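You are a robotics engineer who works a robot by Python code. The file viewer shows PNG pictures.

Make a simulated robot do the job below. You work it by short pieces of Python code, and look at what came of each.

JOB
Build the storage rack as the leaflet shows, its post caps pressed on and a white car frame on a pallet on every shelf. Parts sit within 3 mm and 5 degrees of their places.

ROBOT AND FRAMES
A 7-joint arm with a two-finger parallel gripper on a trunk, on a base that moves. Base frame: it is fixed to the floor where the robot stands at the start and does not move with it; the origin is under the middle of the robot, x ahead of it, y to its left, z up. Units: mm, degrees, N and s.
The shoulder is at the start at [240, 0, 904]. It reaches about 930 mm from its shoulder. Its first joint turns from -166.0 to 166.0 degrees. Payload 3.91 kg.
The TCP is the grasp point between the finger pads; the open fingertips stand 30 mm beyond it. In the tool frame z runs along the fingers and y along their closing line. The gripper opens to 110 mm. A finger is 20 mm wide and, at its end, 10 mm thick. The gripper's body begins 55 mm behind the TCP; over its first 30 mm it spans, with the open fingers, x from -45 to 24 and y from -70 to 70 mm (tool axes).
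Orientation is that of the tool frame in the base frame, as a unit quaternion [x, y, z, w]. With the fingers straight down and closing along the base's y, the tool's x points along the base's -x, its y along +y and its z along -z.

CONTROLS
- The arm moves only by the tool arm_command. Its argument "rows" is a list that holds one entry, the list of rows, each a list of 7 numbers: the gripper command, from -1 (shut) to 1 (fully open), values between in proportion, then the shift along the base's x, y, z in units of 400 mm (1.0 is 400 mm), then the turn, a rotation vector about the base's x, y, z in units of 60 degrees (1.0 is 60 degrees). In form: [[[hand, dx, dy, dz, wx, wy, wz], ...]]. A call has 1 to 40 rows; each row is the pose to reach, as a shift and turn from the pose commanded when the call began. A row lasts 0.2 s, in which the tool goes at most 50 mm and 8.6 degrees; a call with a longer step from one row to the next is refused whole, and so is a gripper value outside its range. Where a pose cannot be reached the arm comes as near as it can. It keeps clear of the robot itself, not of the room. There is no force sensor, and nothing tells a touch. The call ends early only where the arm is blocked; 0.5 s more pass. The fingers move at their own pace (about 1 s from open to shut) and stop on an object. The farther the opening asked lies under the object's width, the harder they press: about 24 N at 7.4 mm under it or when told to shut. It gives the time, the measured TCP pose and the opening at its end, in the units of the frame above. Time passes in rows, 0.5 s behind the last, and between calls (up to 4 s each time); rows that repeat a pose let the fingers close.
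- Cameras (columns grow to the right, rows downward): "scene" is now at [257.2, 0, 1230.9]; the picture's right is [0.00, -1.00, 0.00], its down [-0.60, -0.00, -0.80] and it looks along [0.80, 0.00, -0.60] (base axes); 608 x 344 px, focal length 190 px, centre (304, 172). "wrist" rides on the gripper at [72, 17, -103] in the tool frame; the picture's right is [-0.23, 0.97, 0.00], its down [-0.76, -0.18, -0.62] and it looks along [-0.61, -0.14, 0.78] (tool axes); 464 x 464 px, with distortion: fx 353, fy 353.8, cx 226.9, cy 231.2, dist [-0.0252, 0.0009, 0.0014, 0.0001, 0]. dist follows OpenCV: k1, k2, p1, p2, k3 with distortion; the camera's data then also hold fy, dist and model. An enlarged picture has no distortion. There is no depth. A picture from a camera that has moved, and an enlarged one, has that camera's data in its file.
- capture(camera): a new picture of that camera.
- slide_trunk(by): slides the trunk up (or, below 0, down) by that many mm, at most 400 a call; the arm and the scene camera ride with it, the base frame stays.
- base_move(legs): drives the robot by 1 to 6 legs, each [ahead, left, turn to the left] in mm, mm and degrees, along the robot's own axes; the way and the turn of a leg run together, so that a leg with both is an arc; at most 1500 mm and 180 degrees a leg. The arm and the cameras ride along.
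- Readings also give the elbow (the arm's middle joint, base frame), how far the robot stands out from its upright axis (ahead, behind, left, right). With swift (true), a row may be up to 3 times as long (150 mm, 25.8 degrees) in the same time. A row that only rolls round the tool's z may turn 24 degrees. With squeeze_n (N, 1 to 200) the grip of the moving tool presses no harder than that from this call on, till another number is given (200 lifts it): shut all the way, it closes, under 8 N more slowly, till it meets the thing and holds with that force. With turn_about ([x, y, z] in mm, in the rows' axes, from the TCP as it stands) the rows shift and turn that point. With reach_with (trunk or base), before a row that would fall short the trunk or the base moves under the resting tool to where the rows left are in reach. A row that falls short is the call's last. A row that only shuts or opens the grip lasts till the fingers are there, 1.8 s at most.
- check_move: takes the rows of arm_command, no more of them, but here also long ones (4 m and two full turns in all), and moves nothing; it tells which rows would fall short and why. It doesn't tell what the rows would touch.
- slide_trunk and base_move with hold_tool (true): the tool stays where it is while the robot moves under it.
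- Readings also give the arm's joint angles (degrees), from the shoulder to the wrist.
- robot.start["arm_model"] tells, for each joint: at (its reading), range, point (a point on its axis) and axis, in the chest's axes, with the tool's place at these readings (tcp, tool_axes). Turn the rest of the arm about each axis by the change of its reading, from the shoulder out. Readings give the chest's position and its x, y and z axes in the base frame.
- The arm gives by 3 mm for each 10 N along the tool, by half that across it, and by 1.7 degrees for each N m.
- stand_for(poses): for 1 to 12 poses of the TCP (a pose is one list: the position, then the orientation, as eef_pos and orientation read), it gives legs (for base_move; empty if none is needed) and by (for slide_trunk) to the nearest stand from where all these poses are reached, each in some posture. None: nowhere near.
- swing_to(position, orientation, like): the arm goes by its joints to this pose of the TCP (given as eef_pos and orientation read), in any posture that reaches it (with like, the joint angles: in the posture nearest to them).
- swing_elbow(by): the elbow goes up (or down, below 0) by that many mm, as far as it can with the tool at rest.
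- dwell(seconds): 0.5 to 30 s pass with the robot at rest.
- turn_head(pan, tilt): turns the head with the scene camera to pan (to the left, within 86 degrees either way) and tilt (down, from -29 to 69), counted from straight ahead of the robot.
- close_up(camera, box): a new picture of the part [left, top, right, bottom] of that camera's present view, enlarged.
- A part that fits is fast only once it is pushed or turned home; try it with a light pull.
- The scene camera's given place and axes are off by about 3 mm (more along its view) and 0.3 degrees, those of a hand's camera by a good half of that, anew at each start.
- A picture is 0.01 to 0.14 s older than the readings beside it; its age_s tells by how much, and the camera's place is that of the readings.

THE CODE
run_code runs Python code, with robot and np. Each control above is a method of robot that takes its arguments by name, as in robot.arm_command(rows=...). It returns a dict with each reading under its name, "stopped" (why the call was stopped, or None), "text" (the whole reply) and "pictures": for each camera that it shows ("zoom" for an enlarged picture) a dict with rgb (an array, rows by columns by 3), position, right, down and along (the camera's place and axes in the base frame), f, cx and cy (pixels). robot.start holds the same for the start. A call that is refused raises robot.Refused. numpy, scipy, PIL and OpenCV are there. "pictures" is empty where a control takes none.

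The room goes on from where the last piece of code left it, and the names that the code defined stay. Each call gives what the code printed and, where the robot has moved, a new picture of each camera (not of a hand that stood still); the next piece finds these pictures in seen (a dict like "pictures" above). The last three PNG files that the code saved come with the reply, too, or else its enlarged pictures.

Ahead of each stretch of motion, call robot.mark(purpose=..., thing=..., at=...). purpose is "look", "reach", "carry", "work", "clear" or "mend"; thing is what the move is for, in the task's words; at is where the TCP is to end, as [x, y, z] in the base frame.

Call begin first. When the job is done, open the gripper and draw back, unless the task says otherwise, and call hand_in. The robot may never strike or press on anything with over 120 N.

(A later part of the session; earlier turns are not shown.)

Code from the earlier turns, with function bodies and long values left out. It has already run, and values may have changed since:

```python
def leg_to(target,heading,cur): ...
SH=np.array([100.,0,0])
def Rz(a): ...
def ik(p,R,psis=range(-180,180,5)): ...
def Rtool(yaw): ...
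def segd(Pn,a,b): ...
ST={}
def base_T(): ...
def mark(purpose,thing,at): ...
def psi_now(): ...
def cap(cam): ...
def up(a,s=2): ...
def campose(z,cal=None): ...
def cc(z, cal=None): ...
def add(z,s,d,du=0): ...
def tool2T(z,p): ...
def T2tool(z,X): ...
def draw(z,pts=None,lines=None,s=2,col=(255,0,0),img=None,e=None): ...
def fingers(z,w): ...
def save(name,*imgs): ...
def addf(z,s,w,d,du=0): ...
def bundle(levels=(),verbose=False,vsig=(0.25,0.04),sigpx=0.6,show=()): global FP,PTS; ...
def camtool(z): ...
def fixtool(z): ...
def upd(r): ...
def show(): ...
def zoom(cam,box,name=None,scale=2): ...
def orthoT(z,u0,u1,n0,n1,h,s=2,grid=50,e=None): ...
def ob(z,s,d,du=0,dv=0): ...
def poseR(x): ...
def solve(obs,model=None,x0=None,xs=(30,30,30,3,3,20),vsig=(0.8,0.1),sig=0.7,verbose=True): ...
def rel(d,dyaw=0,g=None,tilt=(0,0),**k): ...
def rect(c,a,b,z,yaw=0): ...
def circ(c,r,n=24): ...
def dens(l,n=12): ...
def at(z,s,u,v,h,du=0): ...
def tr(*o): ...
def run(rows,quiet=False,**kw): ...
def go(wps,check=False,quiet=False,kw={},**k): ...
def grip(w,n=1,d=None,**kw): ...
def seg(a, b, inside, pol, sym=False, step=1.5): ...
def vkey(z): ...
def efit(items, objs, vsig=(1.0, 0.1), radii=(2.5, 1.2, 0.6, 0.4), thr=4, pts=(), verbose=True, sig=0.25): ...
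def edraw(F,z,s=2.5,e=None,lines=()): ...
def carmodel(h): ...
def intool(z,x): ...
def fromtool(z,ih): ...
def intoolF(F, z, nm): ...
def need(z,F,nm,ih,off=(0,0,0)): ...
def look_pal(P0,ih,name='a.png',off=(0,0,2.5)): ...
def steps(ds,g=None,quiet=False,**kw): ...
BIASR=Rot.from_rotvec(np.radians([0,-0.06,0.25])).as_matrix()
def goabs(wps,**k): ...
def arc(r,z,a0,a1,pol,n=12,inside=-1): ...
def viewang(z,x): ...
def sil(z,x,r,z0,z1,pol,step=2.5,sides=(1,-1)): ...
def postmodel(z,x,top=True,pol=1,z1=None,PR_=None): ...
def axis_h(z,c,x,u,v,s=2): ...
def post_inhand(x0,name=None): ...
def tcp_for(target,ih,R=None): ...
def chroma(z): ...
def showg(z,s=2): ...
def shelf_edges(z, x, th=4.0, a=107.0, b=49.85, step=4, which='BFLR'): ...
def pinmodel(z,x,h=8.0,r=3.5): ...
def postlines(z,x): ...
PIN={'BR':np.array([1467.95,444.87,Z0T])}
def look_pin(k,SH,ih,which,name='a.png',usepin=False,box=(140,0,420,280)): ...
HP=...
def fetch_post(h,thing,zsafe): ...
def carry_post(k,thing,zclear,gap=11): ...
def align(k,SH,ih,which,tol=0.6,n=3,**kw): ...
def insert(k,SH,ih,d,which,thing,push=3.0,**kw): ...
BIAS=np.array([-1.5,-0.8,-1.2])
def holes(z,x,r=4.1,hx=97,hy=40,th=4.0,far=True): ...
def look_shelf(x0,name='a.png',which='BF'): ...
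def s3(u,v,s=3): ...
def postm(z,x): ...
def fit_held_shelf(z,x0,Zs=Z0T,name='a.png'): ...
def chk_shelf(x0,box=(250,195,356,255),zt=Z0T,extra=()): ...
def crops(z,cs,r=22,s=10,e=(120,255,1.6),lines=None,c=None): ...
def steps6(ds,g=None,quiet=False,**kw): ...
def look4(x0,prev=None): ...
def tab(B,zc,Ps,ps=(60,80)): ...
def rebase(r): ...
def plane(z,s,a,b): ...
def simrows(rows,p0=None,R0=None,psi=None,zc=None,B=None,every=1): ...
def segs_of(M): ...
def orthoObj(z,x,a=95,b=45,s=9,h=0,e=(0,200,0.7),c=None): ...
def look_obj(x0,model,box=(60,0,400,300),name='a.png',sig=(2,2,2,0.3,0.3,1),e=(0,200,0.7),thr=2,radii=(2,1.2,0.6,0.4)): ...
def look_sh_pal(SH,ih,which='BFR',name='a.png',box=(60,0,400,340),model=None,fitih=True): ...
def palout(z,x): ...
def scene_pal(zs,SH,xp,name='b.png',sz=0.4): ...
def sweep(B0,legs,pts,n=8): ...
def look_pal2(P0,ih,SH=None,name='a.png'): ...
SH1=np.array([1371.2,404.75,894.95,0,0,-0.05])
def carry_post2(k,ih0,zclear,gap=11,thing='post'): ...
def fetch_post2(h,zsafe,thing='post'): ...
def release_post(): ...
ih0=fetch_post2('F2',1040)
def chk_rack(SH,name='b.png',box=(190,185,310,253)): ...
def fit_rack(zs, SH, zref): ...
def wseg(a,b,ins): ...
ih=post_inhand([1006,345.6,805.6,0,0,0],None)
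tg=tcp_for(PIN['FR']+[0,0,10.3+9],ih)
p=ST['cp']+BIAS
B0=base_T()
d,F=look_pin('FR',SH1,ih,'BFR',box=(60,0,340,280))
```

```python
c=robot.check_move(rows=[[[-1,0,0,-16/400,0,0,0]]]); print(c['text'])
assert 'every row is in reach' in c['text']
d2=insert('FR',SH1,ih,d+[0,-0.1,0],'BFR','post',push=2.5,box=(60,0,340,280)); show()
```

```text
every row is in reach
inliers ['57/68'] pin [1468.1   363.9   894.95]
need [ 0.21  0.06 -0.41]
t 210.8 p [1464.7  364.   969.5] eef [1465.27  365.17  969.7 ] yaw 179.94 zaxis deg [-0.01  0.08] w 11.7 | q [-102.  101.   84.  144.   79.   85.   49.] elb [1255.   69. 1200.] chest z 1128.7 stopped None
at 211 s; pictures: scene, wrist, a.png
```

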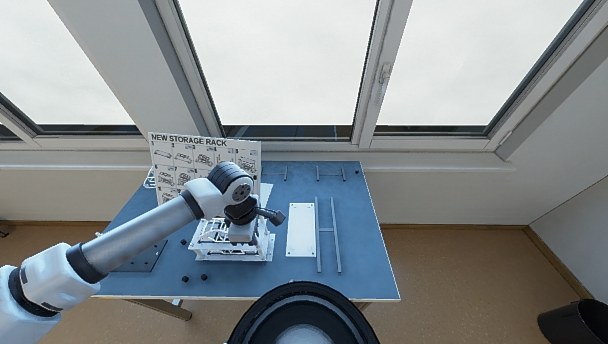

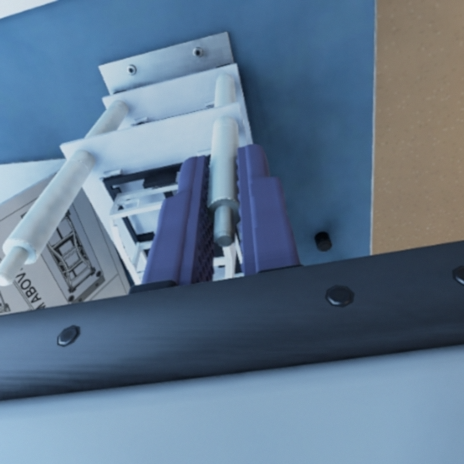

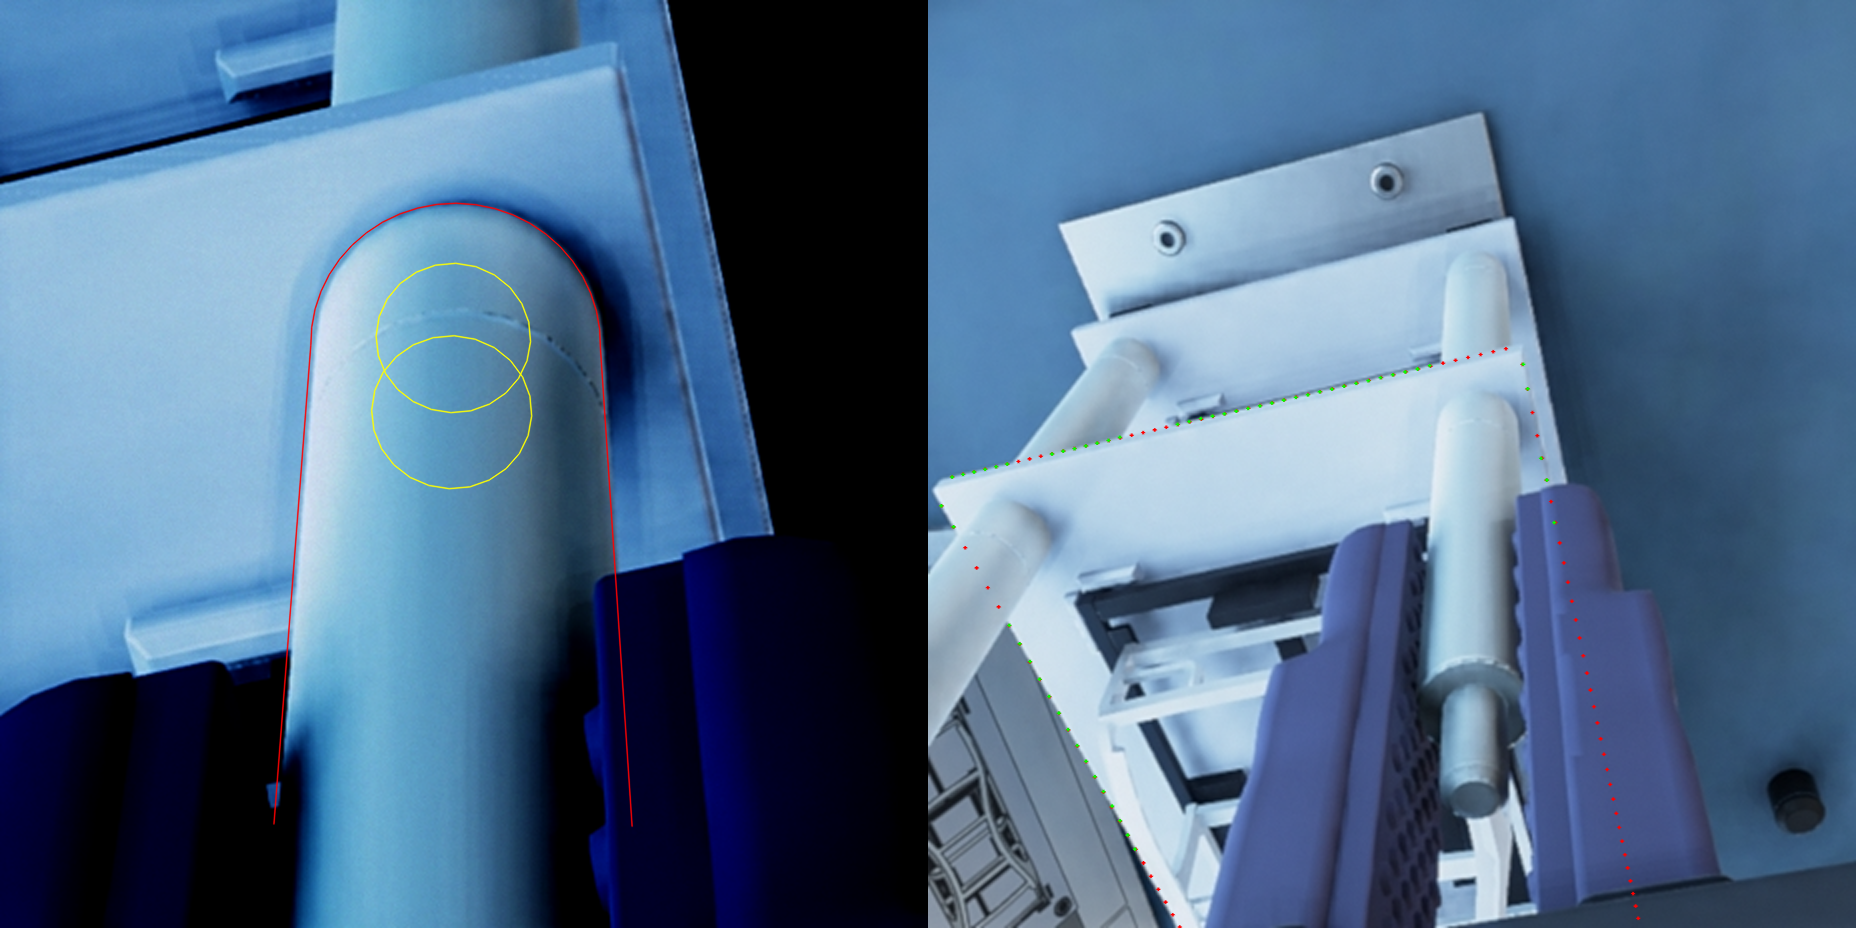

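```python
release_post()
ih0=fetch_post2('B1',1040)
assert np.hypot(*ih0[0][:2])<4.5
PIN['BL']=np.array([1273.85,444.75,894.95])
ih=carry_post2('BL',ih0,1008,gap=9)
d,F=look_pin('BL',SH1,ih,'BFL')
```

```text
grip 30 -> 30.0 None [1466.23  363.29  967.58]
t 215.9 p [959.09 398.86 877.06] eef [958.46 398.2  878.  ] yaw 179.85 zaxis deg [-0.25 -0.05] w 29.2 | q [-84.  87.  92.  37.  91.  86. 138.] elb [1250.  185. 1107.] chest z 1128.6 stopped None
   meas-cmd [-1.91 -1.24 -3.14] eef-cmd [-2.54 -1.9  -2.2 ] rot [-0.05  0.19  0.11]
post [961.05 399.56 805.24   0.17  -0.02  -0.  ] inliers 52 52 bottom in tool [ 2.28 -0.78 71.81]
grip 0 -> 12.1 None [958.99 398.18 880.12]
post [959.71 398.15 805.54   0.04  -0.    -0.  ] inliers 45 52 bottom in tool [ 1.01 -0.07 74.58]
t 220.5 p [1271.27  444.65  987.4 ] eef [1273.02  442.96  988.2 ] yaw 179.91 zaxis deg [ 0.04 -0.01] w 12.1 | q [-100.   96.   84.  110.   82.   93.   81.] elb [1251.   82. 1170.] chest z 1127.3 stopped None
   meas-cmd [-3.07 -0.83 -2.62] eef-cmd [-1.32 -2.51 -1.83] rot [-0.01 -0.1   0.16]
inliers ['69/69'] pin [1273.85  444.75  894.95]
need [  0.87   0.75 -17.1 ]
at 221 s; pictures: scene, wrist, a.png
```

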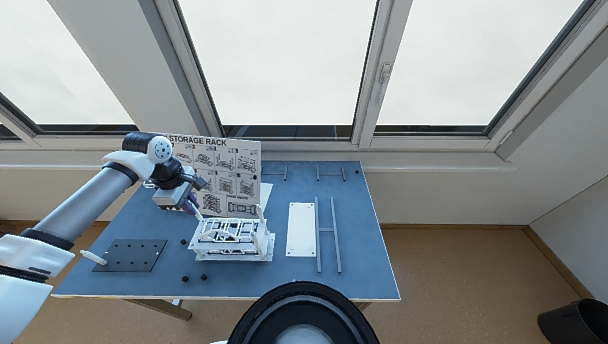

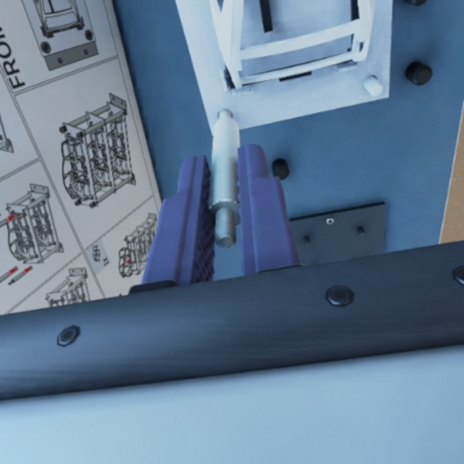

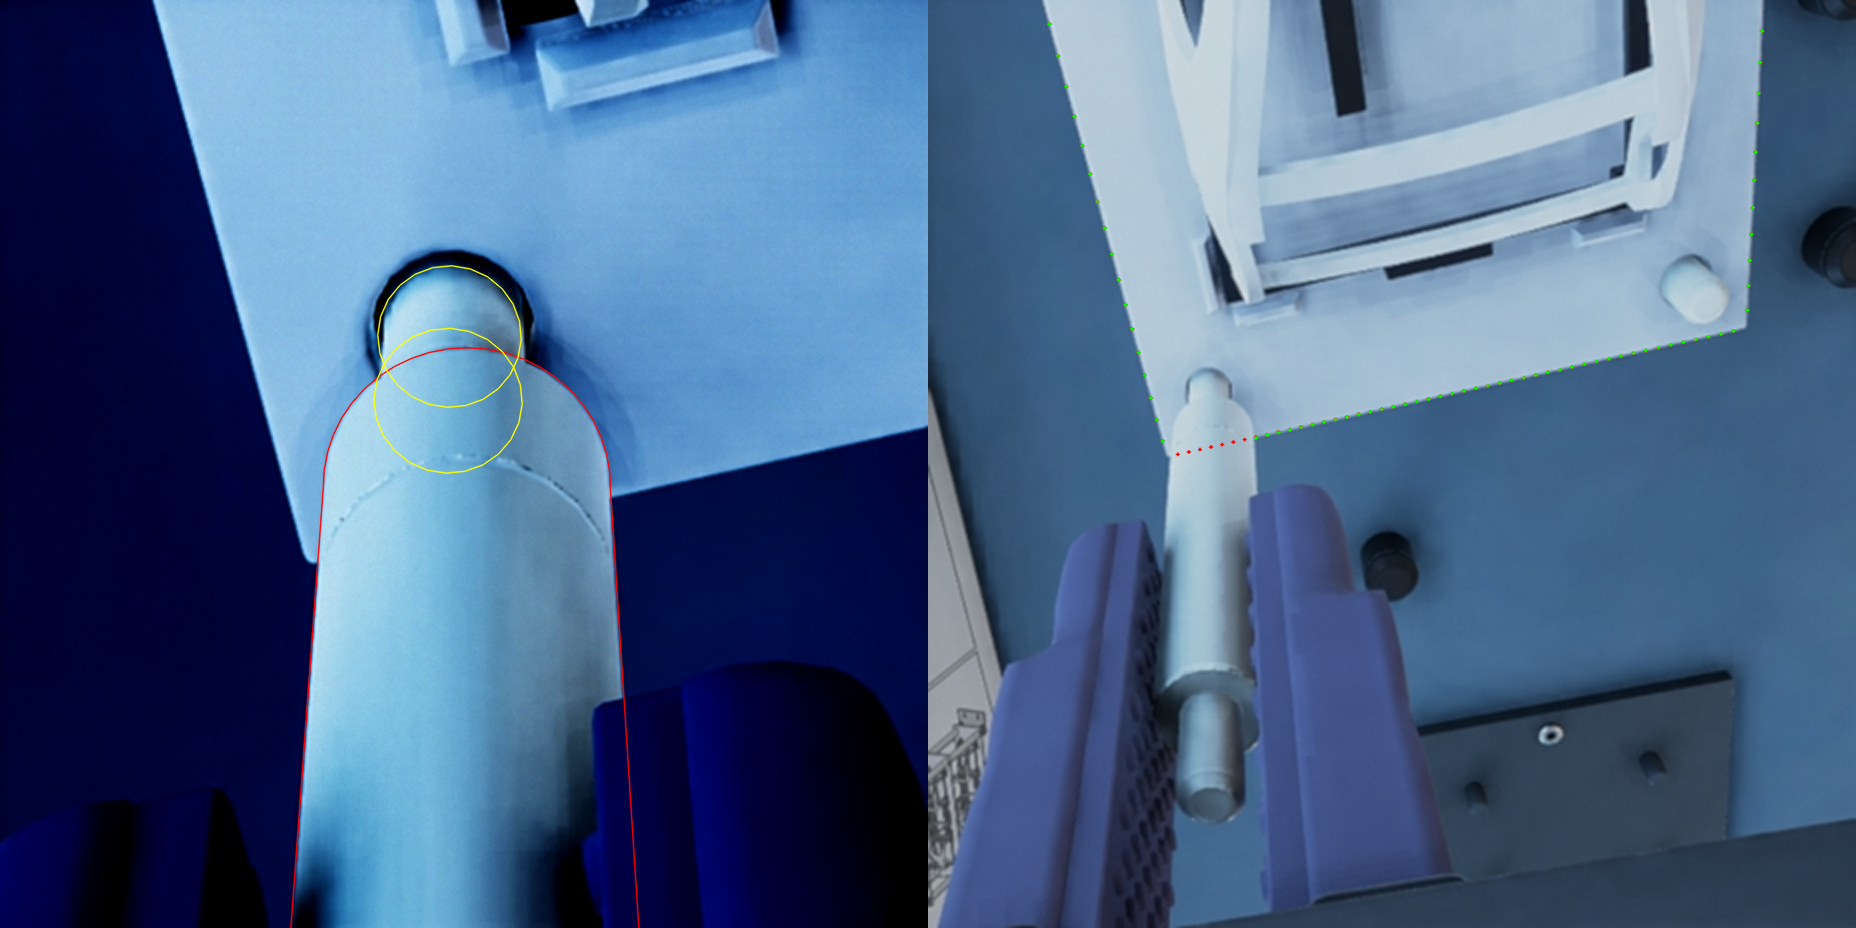

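```python
PIN['BL']=np.array([1273.6,444.6,894.95])
steps([(0.5,0.5,-2.2),(0.5,0.5,-4)],quiet=True)
d,F=look_pin('BL',SH1,ih,'BFL')
if np.hypot(*d[:2])<0.75:
    d2=insert('BL',SH1,ih,d*[0.6,0.6,1],'BFL','post',push=2.5,name='b.png'); show()
```

```text
inliers ['70/70'] pin [1273.6   444.6   894.95]
need [  0.69  -0.35 -12.49]
at 221 s; pictures: scene, wrist, a.png
```

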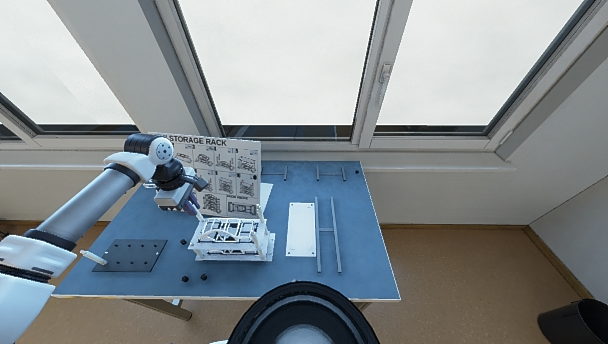

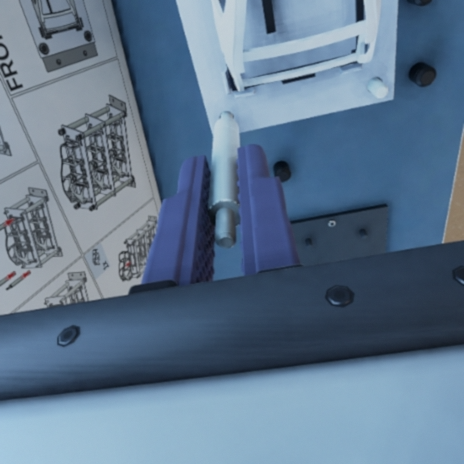

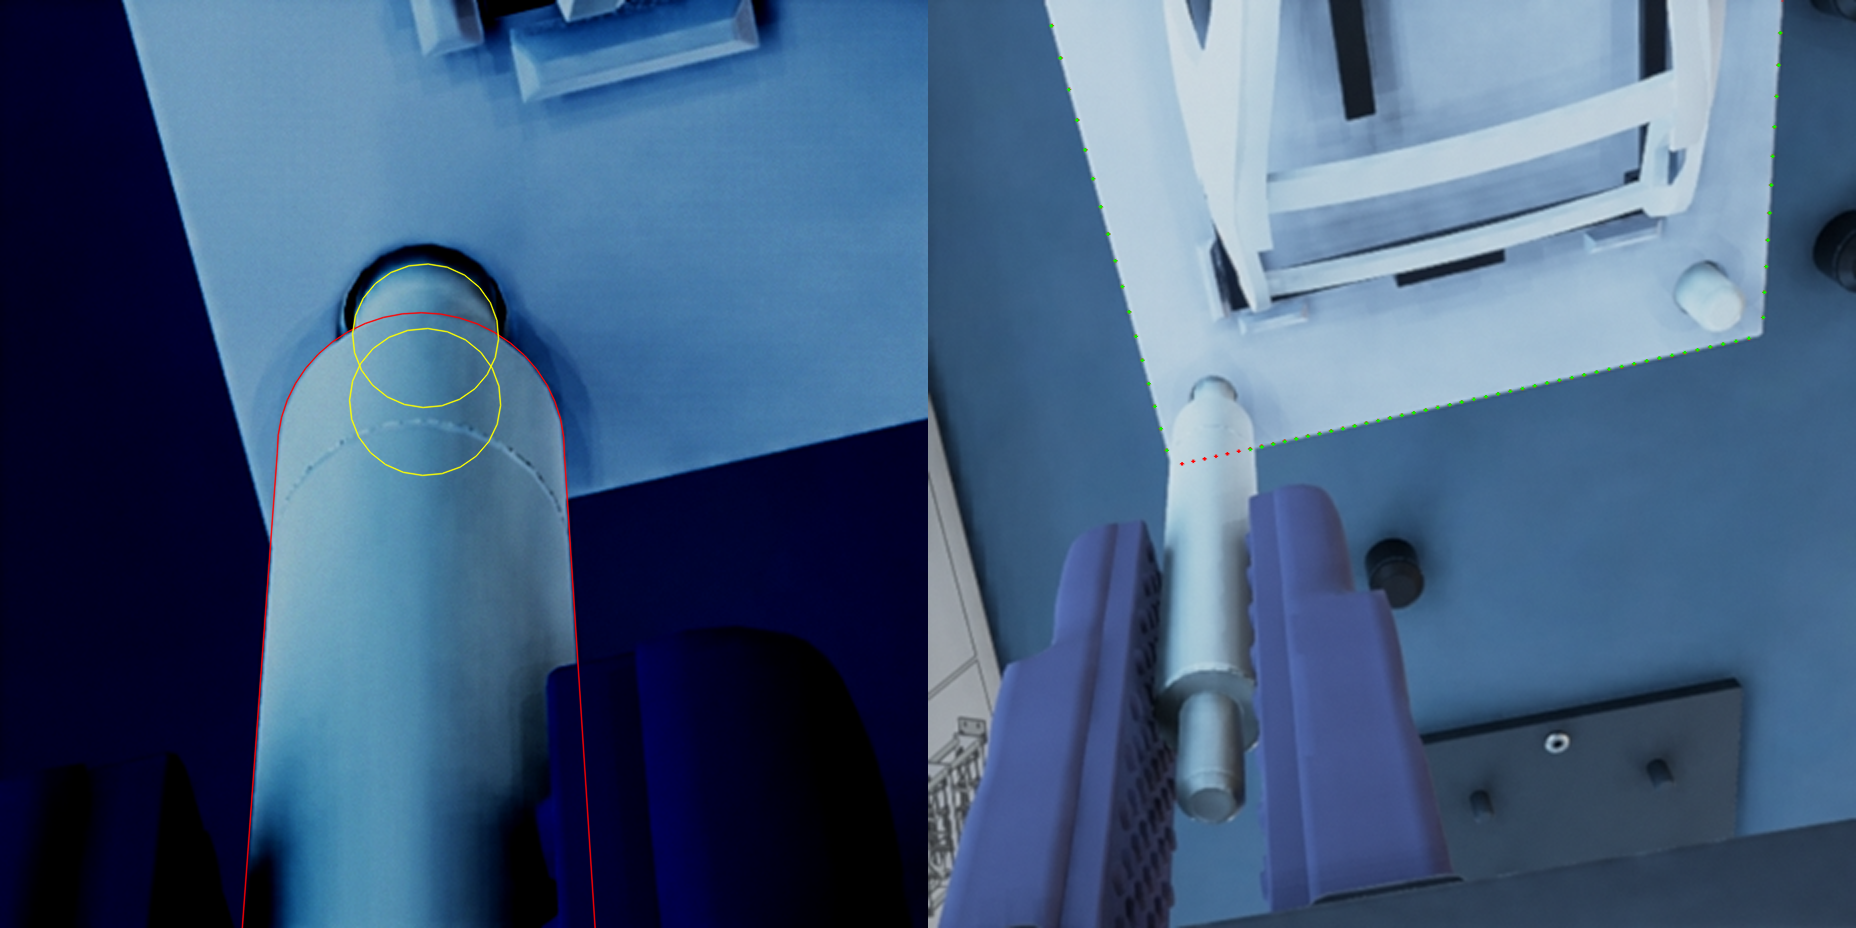

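```python
d2=insert('BL',SH1,ih,d*[0.8,0.7,1],'BFL','post',push=2.5); show()
```

```text
inliers ['73/73'] pin [1273.6   444.6   894.95]
need [-1.08 -0.17 -0.12]
t 222.2 p [1275.21  445.97  971.7 ] eef [1274.22  445.37  970.8 ] yaw 179.91 zaxis deg [-0.16  0.14] w 12.1 | q [-100.   95.   86.  111.   84.   92.   80.] elb [1247.   86. 1162.] chest z 1127.4 stopped None
at 222 s; pictures: scene, wrist, a.png
```

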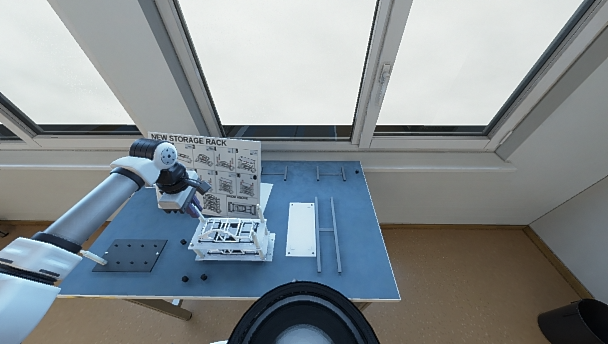

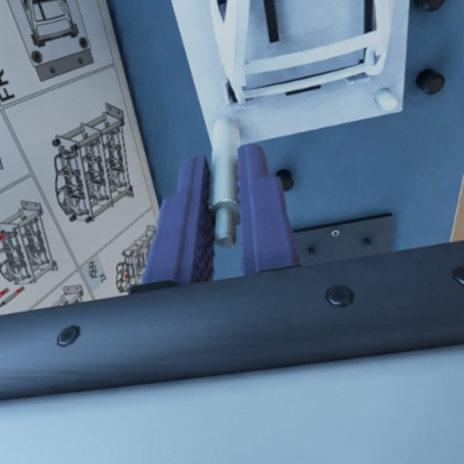

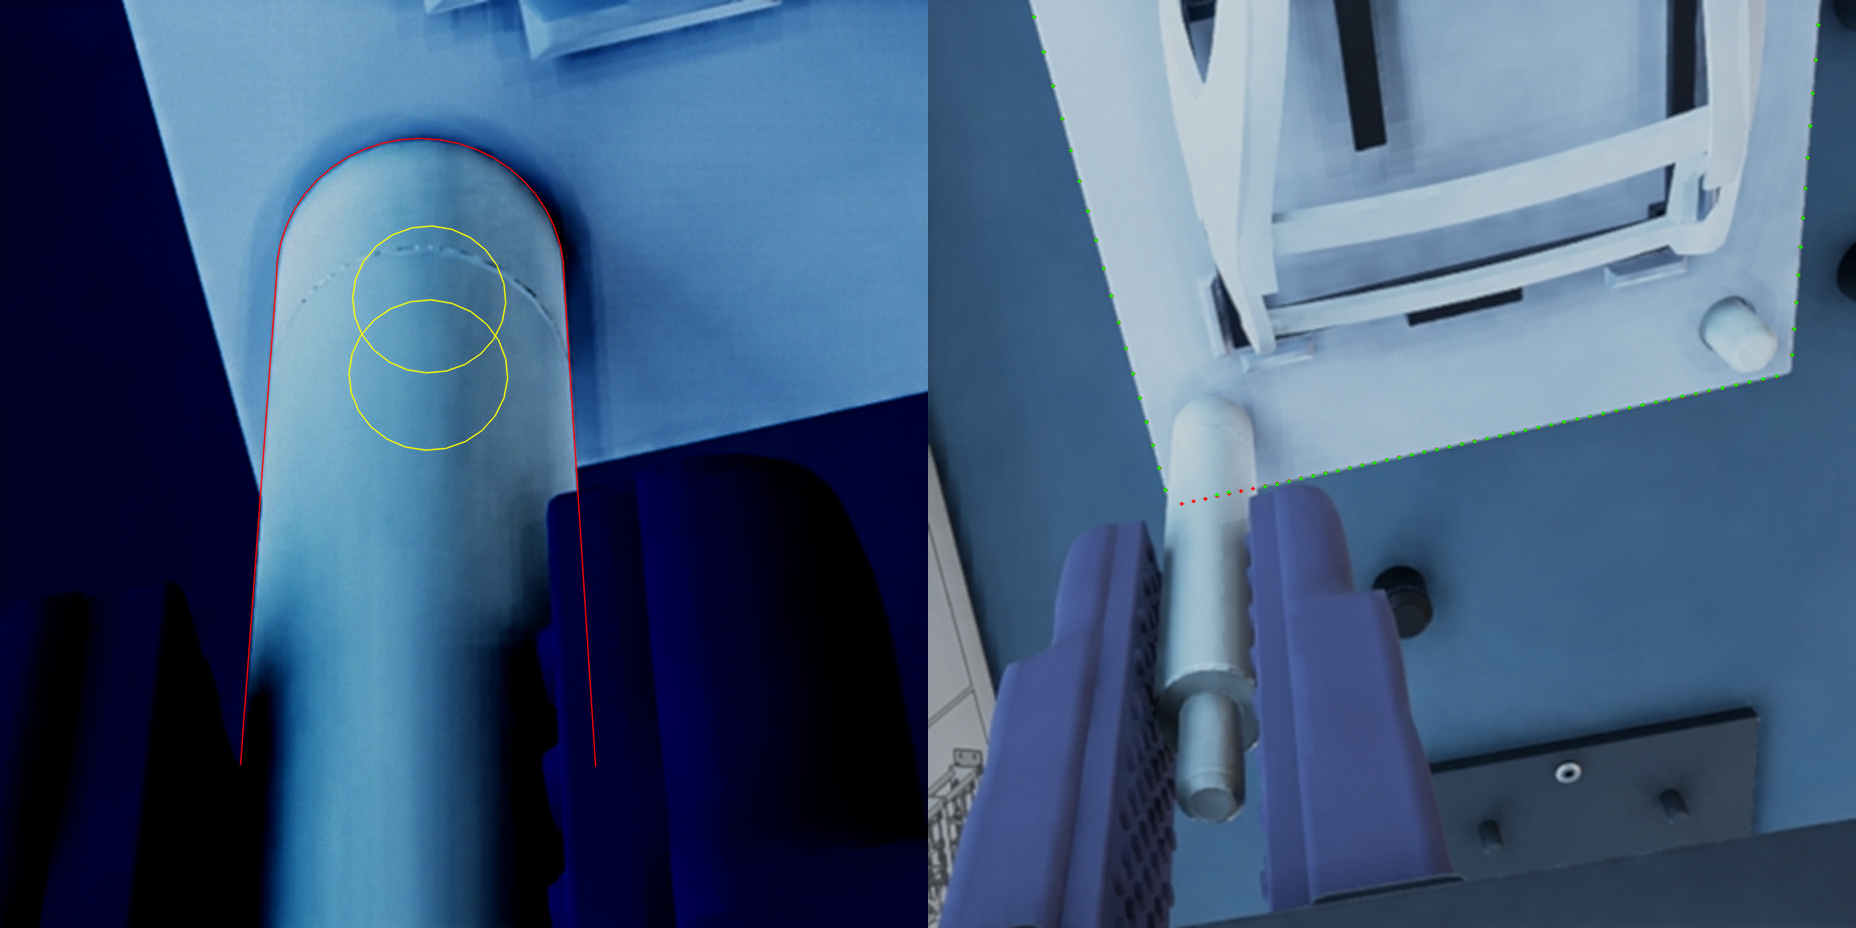

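```python
def fetch_post2(h,zsafe,o=(-0.3,-0.4,0),thing='post'):
    u_,n_=HP[h]; mark('reach',thing,[u_,n_,880]); p=ST['cp']+BIAS; o=np.array(o,float)
    wps=[((p[0],p[1],zsafe),180,34)]
    wps+=[(o+(u_,n_,960),180,34),(o+(u_,n_,880),180,28)]
    goabs(wps,rad=[15,25],check=True,vend=8)
    return post_inhand([u_,n_,805.6,0,0,0],None)
release_post()
ih0=fetch_post2('F1',1028,o=(0.5,-0.3,1))
assert np.hypot(*ih0[0][:2])<4.5
PIN['FL']=np.array([1273.9,364.9,894.95])
ih=carry_post2('FL',ih0,1008,gap=9)
d,F=look_pin('FL',SH1,ih,'BFL',box=(40,0,320,280))
```

```text
grip 30 -> 30.2 None [1274.07  445.17  968.56]
t 226.5 p [960.7  344.48 881.54] eef [961.5  343.85 881.7 ] yaw 179.97 zaxis deg [-0.28  0.08] w 29.2 | q [-94.  87.  92.  49.  91.  86. 136.] elb [1246.  119. 1109.] chest z 1127.3 stopped None
   meas-cmd [-2.1  -1.22 -0.66] eef-cmd [-1.3  -1.85 -0.5 ] rot [0.08 0.22 0.22]
post [960.44 344.9  805.5    0.11  -0.01  -0.  ] inliers 52 52 bottom in tool [ 0.11 -0.31 76.04]
grip 0 -> 12.1 None [961.13 344.35 881.12]
post [961.27 344.76 805.36   0.42  -0.02  -0.  ] inliers 45 52 bottom in tool [ 0.38 -0.31 75.76]
t 230.7 p [1273.17  364.61  989.07] eef [1273.65  363.35  990.2 ] yaw 179.78 zaxis deg [-0.15  0.1 ] w 12.1 | q [-113.   96.   83.  121.   81.   93.   83.] elb [1264.    3. 1171.] chest z 1127.2 stopped None
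   meas-cmd [-1.85 -0.78 -2.14] eef-cmd [-1.37 -2.04 -1.01] rot [0.1  0.09 0.03]
inliers ['48/59'] pin [1273.9   364.9   894.95]
need [ -0.    -2.31 -17.77]
at 231 s; pictures: scene, wrist, a.png
```

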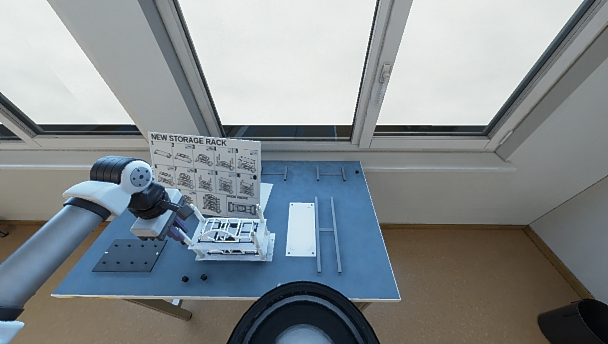

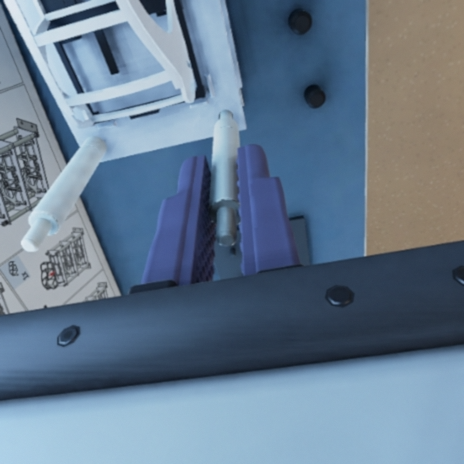

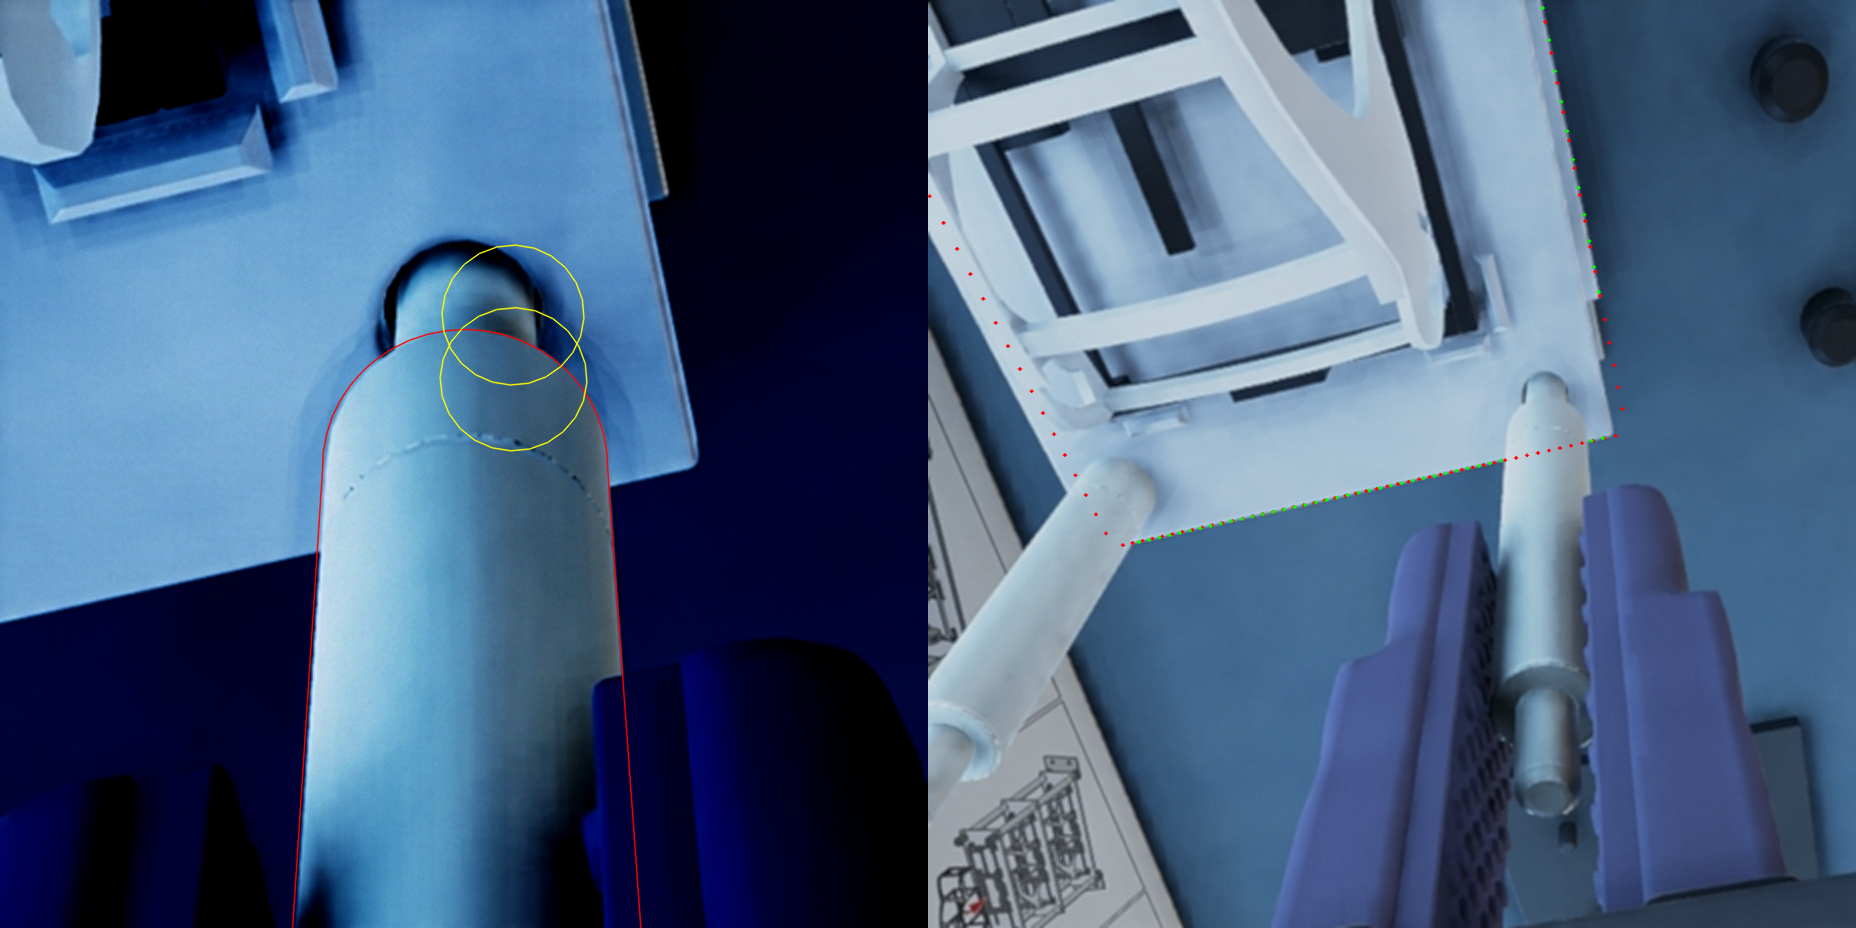

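```python
d,F=look_pin('FL',SH1,ih,'BL',box=(40,0,320,280))
```

```text
inliers ['49/49'] pin [1273.9   364.9   894.95]
need [  0.03   0.76 -17.71]
at 231 s; pictures: a.png
```

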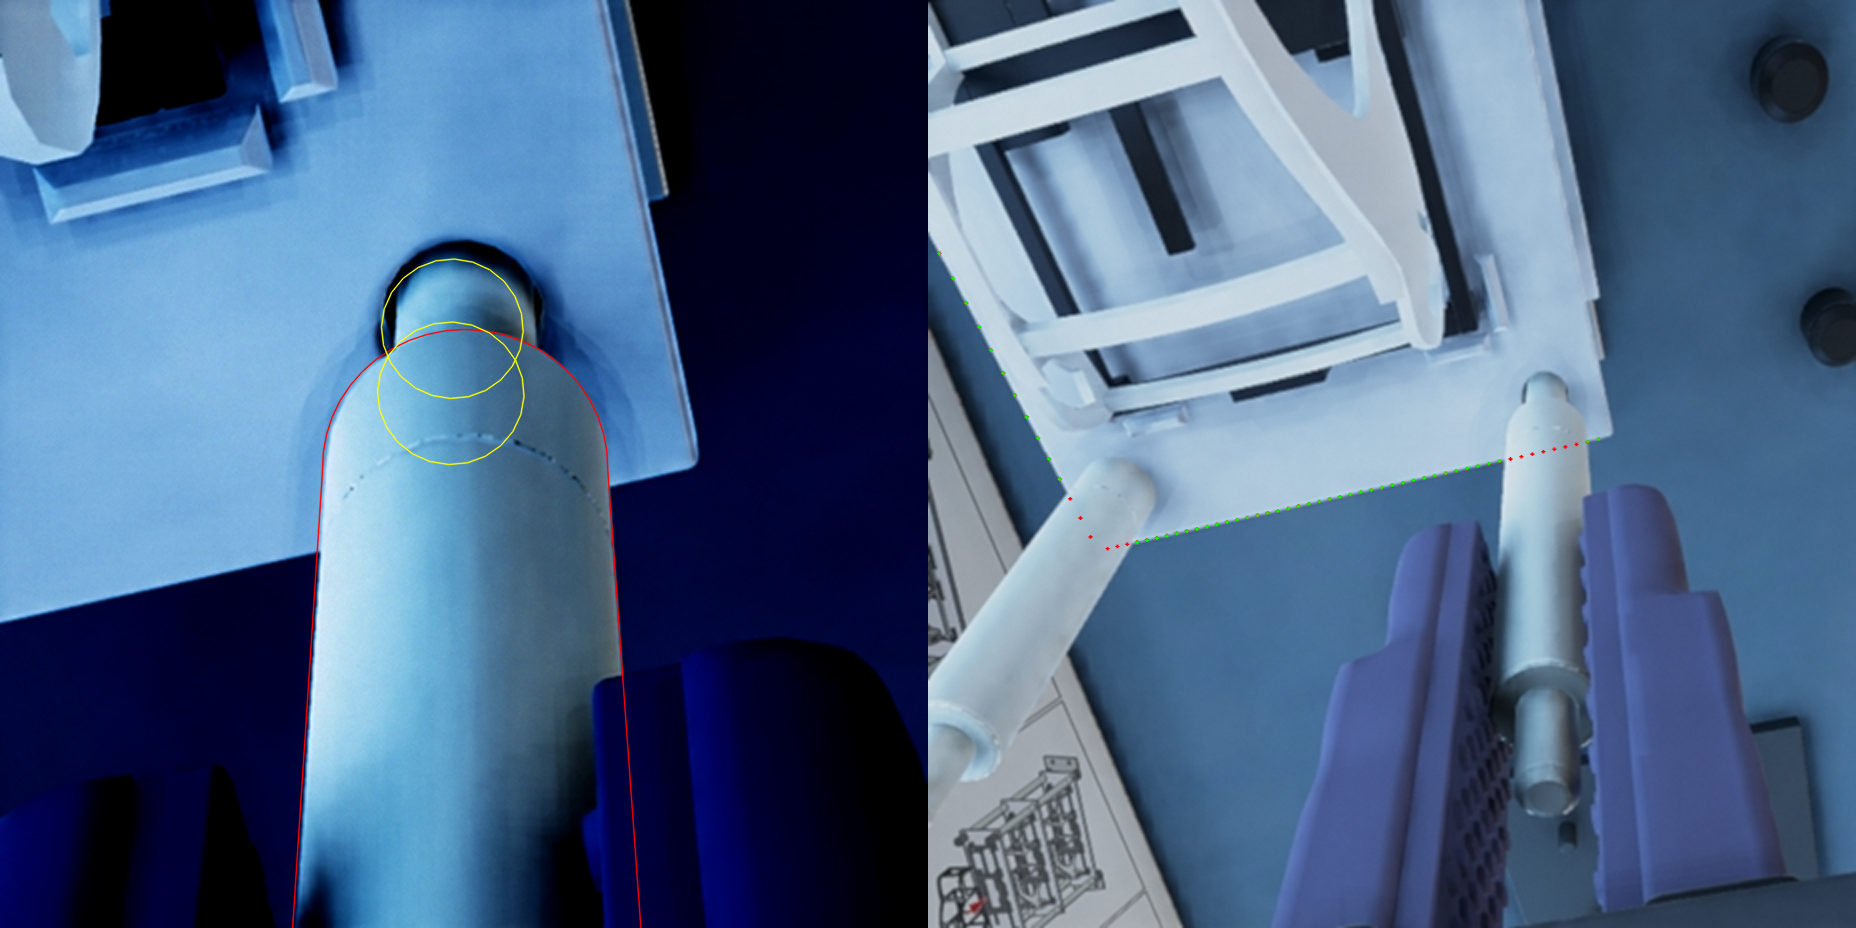

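```python
PIN['FL']=np.array([1274.1,364.25,894.95])
steps([(0.1,0,-2.4),(0.1,0,-4.6)],quiet=True)
d,F=look_pin('FL',SH1,ih,'BL',box=(40,0,320,280))
if np.hypot(*d[:2])<0.85:
    d2=insert('FL',SH1,ih,d*[0.5,0.5,1],'BL','post',push=2.5,name='b.png',box=(40,0,320,280)); show()
```

```text
inliers ['46/48'] pin [1274.1   364.25  894.95]
need [  0.78  -0.03 -13.74]
inliers ['43/44'] pin [1274.1   364.25  894.95]
need [-0.49 -0.57 -1.59]
t 232.4 p [1273.87  364.38  972.66] eef [1273.89  365.04  973.2 ] yaw 179.96 zaxis deg [-0.37  0.09] w 12.1 | q [-113.   95.   85.  121.   83.   92.   83.] elb [1267.    5. 1162.] chest z 1128.5 stopped None
at 232 s; pictures: scene, wrist, a.png, b.png
```

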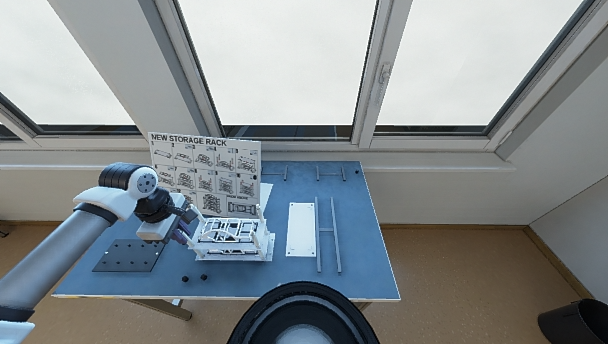

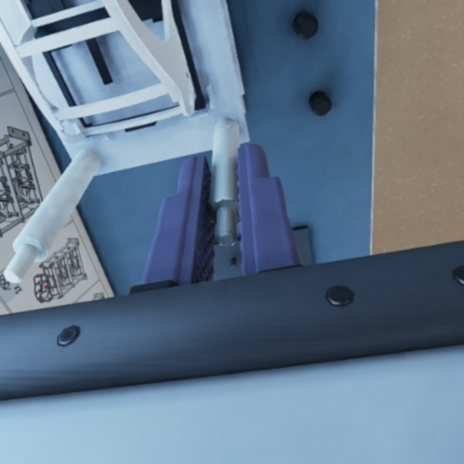

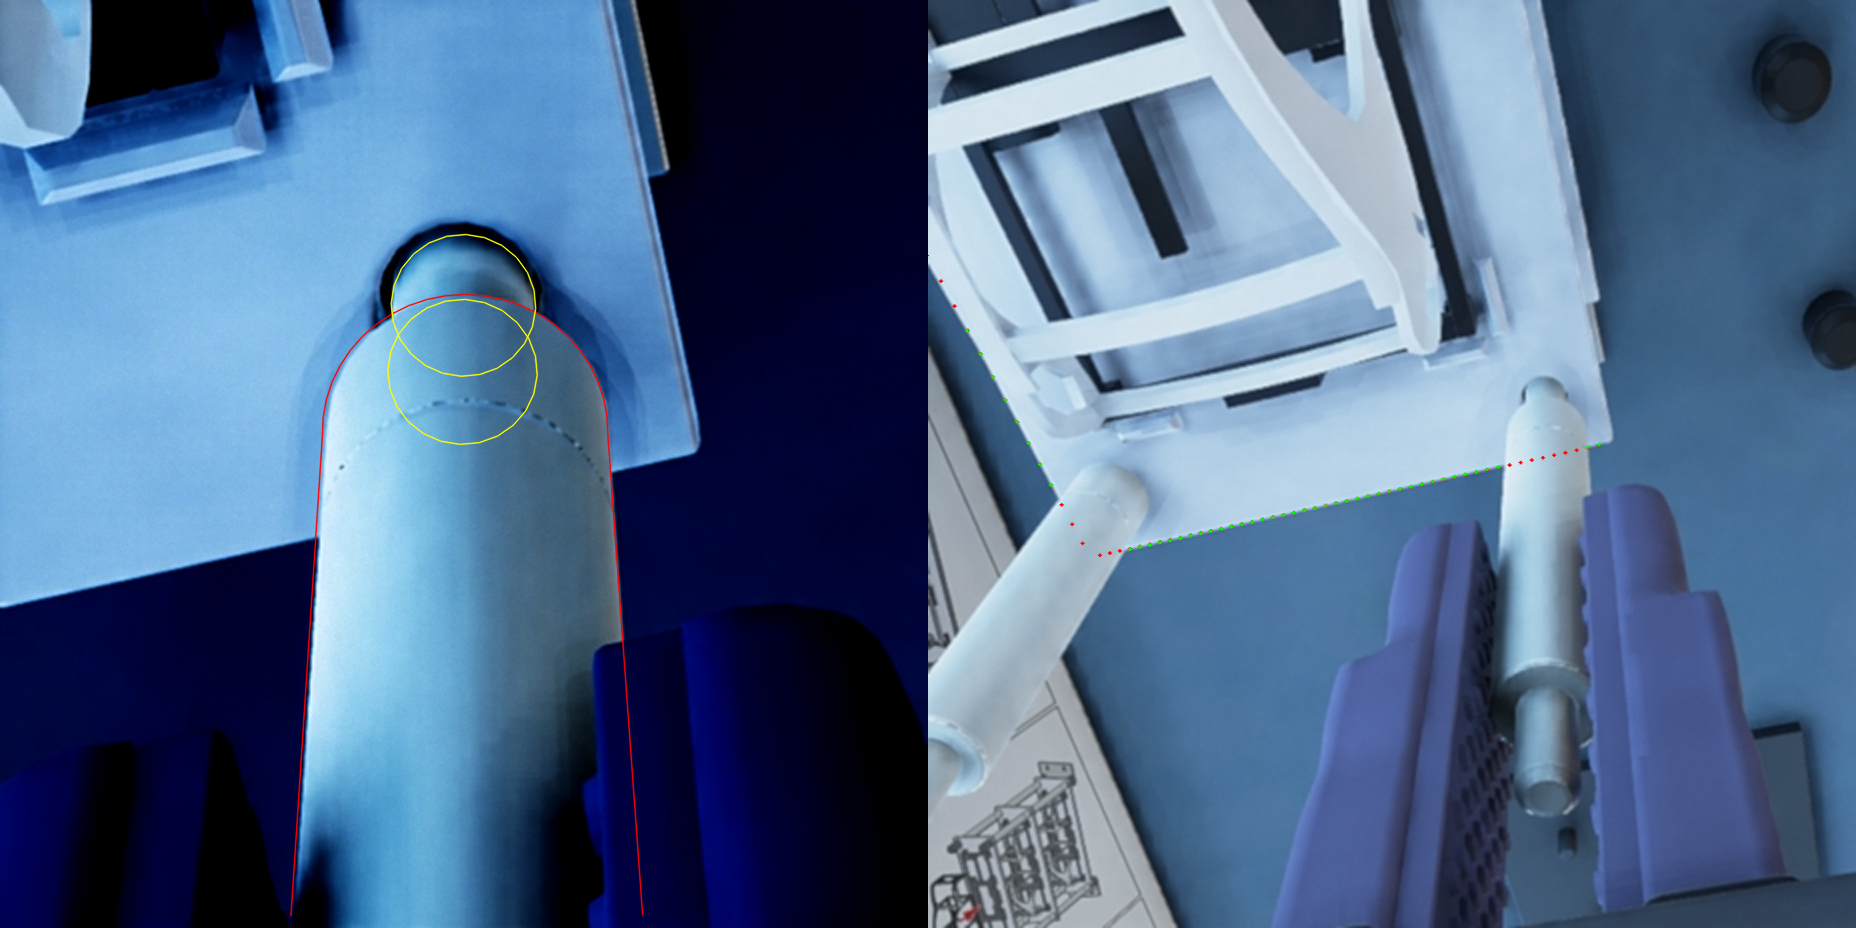

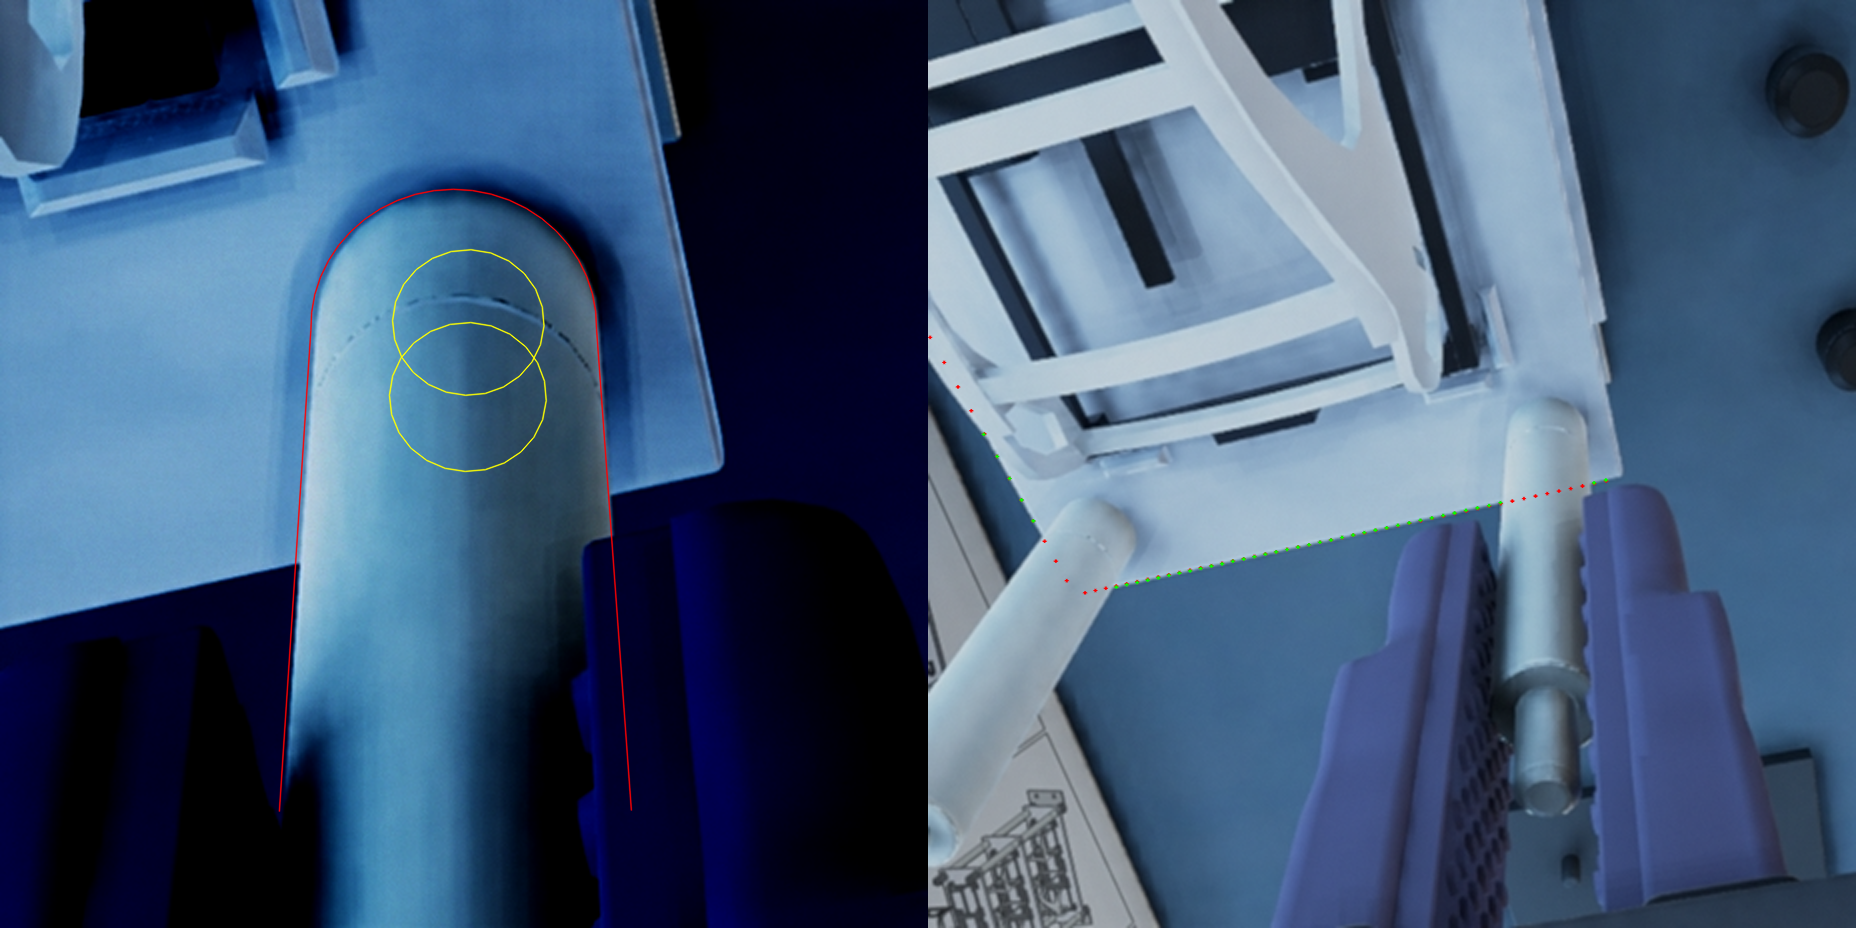

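```python
print('load',ST['p']-ST['cp'],ST['pe']-ST['cp'],'psi',psi_now())
RK=np.array([[u,n,h] for u in (1274,1468) for n in (365,445) for h in (985,970,950)]+[[u,n,h] for u in np.linspace(1264,1478,8) for n in (355,455) for h in (895,)]+[[1360,n,951] for n in (375,405,435)],float)
def armclr(p,yaw,psi,zc,B=None,P_=None):
    P_=RK if P_ is None else P_
    B=B or base_T(); Rb=Rz(B[2]); c=np.array([B[0],B[1],zc])+Rb@[140,0,0]
    o=[x for x in ik(Rb.T@(np.array(p,float)-c),Rb.T@Rtool(yaw),[psi]) if x[1][4]>0 and x[1][5]>0 and x[1][1]>0]
    if not o: return None
    o=o[0]; e=c+Rb@o[3]; w=c+Rb@o[4]; s=c+Rb@SH
    return dict(q=o[1].round().astype(int).tolist(),e=e.round().tolist(),ua=round(segd(P_,s,e)-60),el=round(segd(P_,e,e+1e-3)-75),fa=round(segd(P_,e,w)-50))
for zc in (1128,1162):
    for psi in (55,65,75,85): print(zc,psi,armclr((1575,480,830),90,psi,zc))
for psi in (60,70,80): print(psi,armclr((1591,470,950),90,psi,1128),armclr((1591,470,1040),100,psi,1128))
zsh=zoom('scene',[260,192,380,280]); save('a.png',orthoT(zsh,1470,1740,320,640,803.5,3.4,grid=20,e=(0,255,1.2)))
```

```text
load [-1.6  -1.    2.28] [-1.58 -0.35  2.83] psi 88.2413725225492
1128 55 {'q': [-57, 113, 120, 129, 89, 53, 116], 'e': [1334.0, 322.0, 1254.0], 'ua': 191, 'el': 203, 'fa': 60}
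1128 65 {'q': [-62, 105, 115, 129, 93, 62, 116], 'e': [1308.0, 308.0, 1208.0], 'ua': 173, 'el': 158, 'fa': 50}
1128 75 {'q': [-65, 97, 110, 129, 97, 71, 117], 'e': [1291.0, 294.0, 1159.0], 'ua': 129, 'el': 114, 'fa': 39}
1128 85 {'q': [-68, 88, 105, 129, 101, 79, 119], 'e': [1282.0, 280.0, 1108.0], 'ua': 89, 'el': 74, 'fa': 27}
1162 55 {'q': [-55, 110, 125, 127, 94, 51, 114], 'e': [1335.0, 336.0, 1265.0], 'ua': 206, 'el': 213, 'fa': 61}
1162 65 {'q': [-60, 102, 119, 127, 98, 60, 115], 'e': [1310.0, 319.0, 1221.0], 'ua': 183, 'el': 168, 'fa': 52}
1162 75 {'q': [-64, 94, 114, 127, 102, 69, 116], 'e': [1293.0, 301.0, 1173.0], 'ua': 140, 'el': 125, 'fa': 42}
1162 85 {'q': [-67, 86, 110, 127, 105, 77, 119], 'e': [1285.0, 283.0, 1124.0], 'ua': 102, 'el': 87, 'fa': 31}
60 {'q': [-67, 119, 98, 133, 73, 65, 121], 'e': [1325.0, 271.0, 1299.0], 'ua': 222, 'el': 257, 'fa': 158} None
70 {'q': [-68, 110, 94, 133, 78, 74, 118], 'e': [1302.0, 274.0, 1249.0], 'ua': 204, 'el': 206, 'fa': 150} {'q': [-72, 115, 81, 130, 65, 81, 113], 'e': [1308.0, 249.0, 1287.0], 'ua': 224, 'el': 251, 'fa': 227}
80 {'q': [-68, 101, 90, 133, 82, 83, 117], 'e': [1288.0, 277.0, 1196.0], 'ua': 169, 'el': 154, 'fa': 138} {'q': [-70, 106, 77, 130, 69, 89, 109], 'e': [1293.0, 265.0, 1238.0], 'ua': 203, 'el': 198, 'fa': 207}
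at 232 s; pictures: a.png
```

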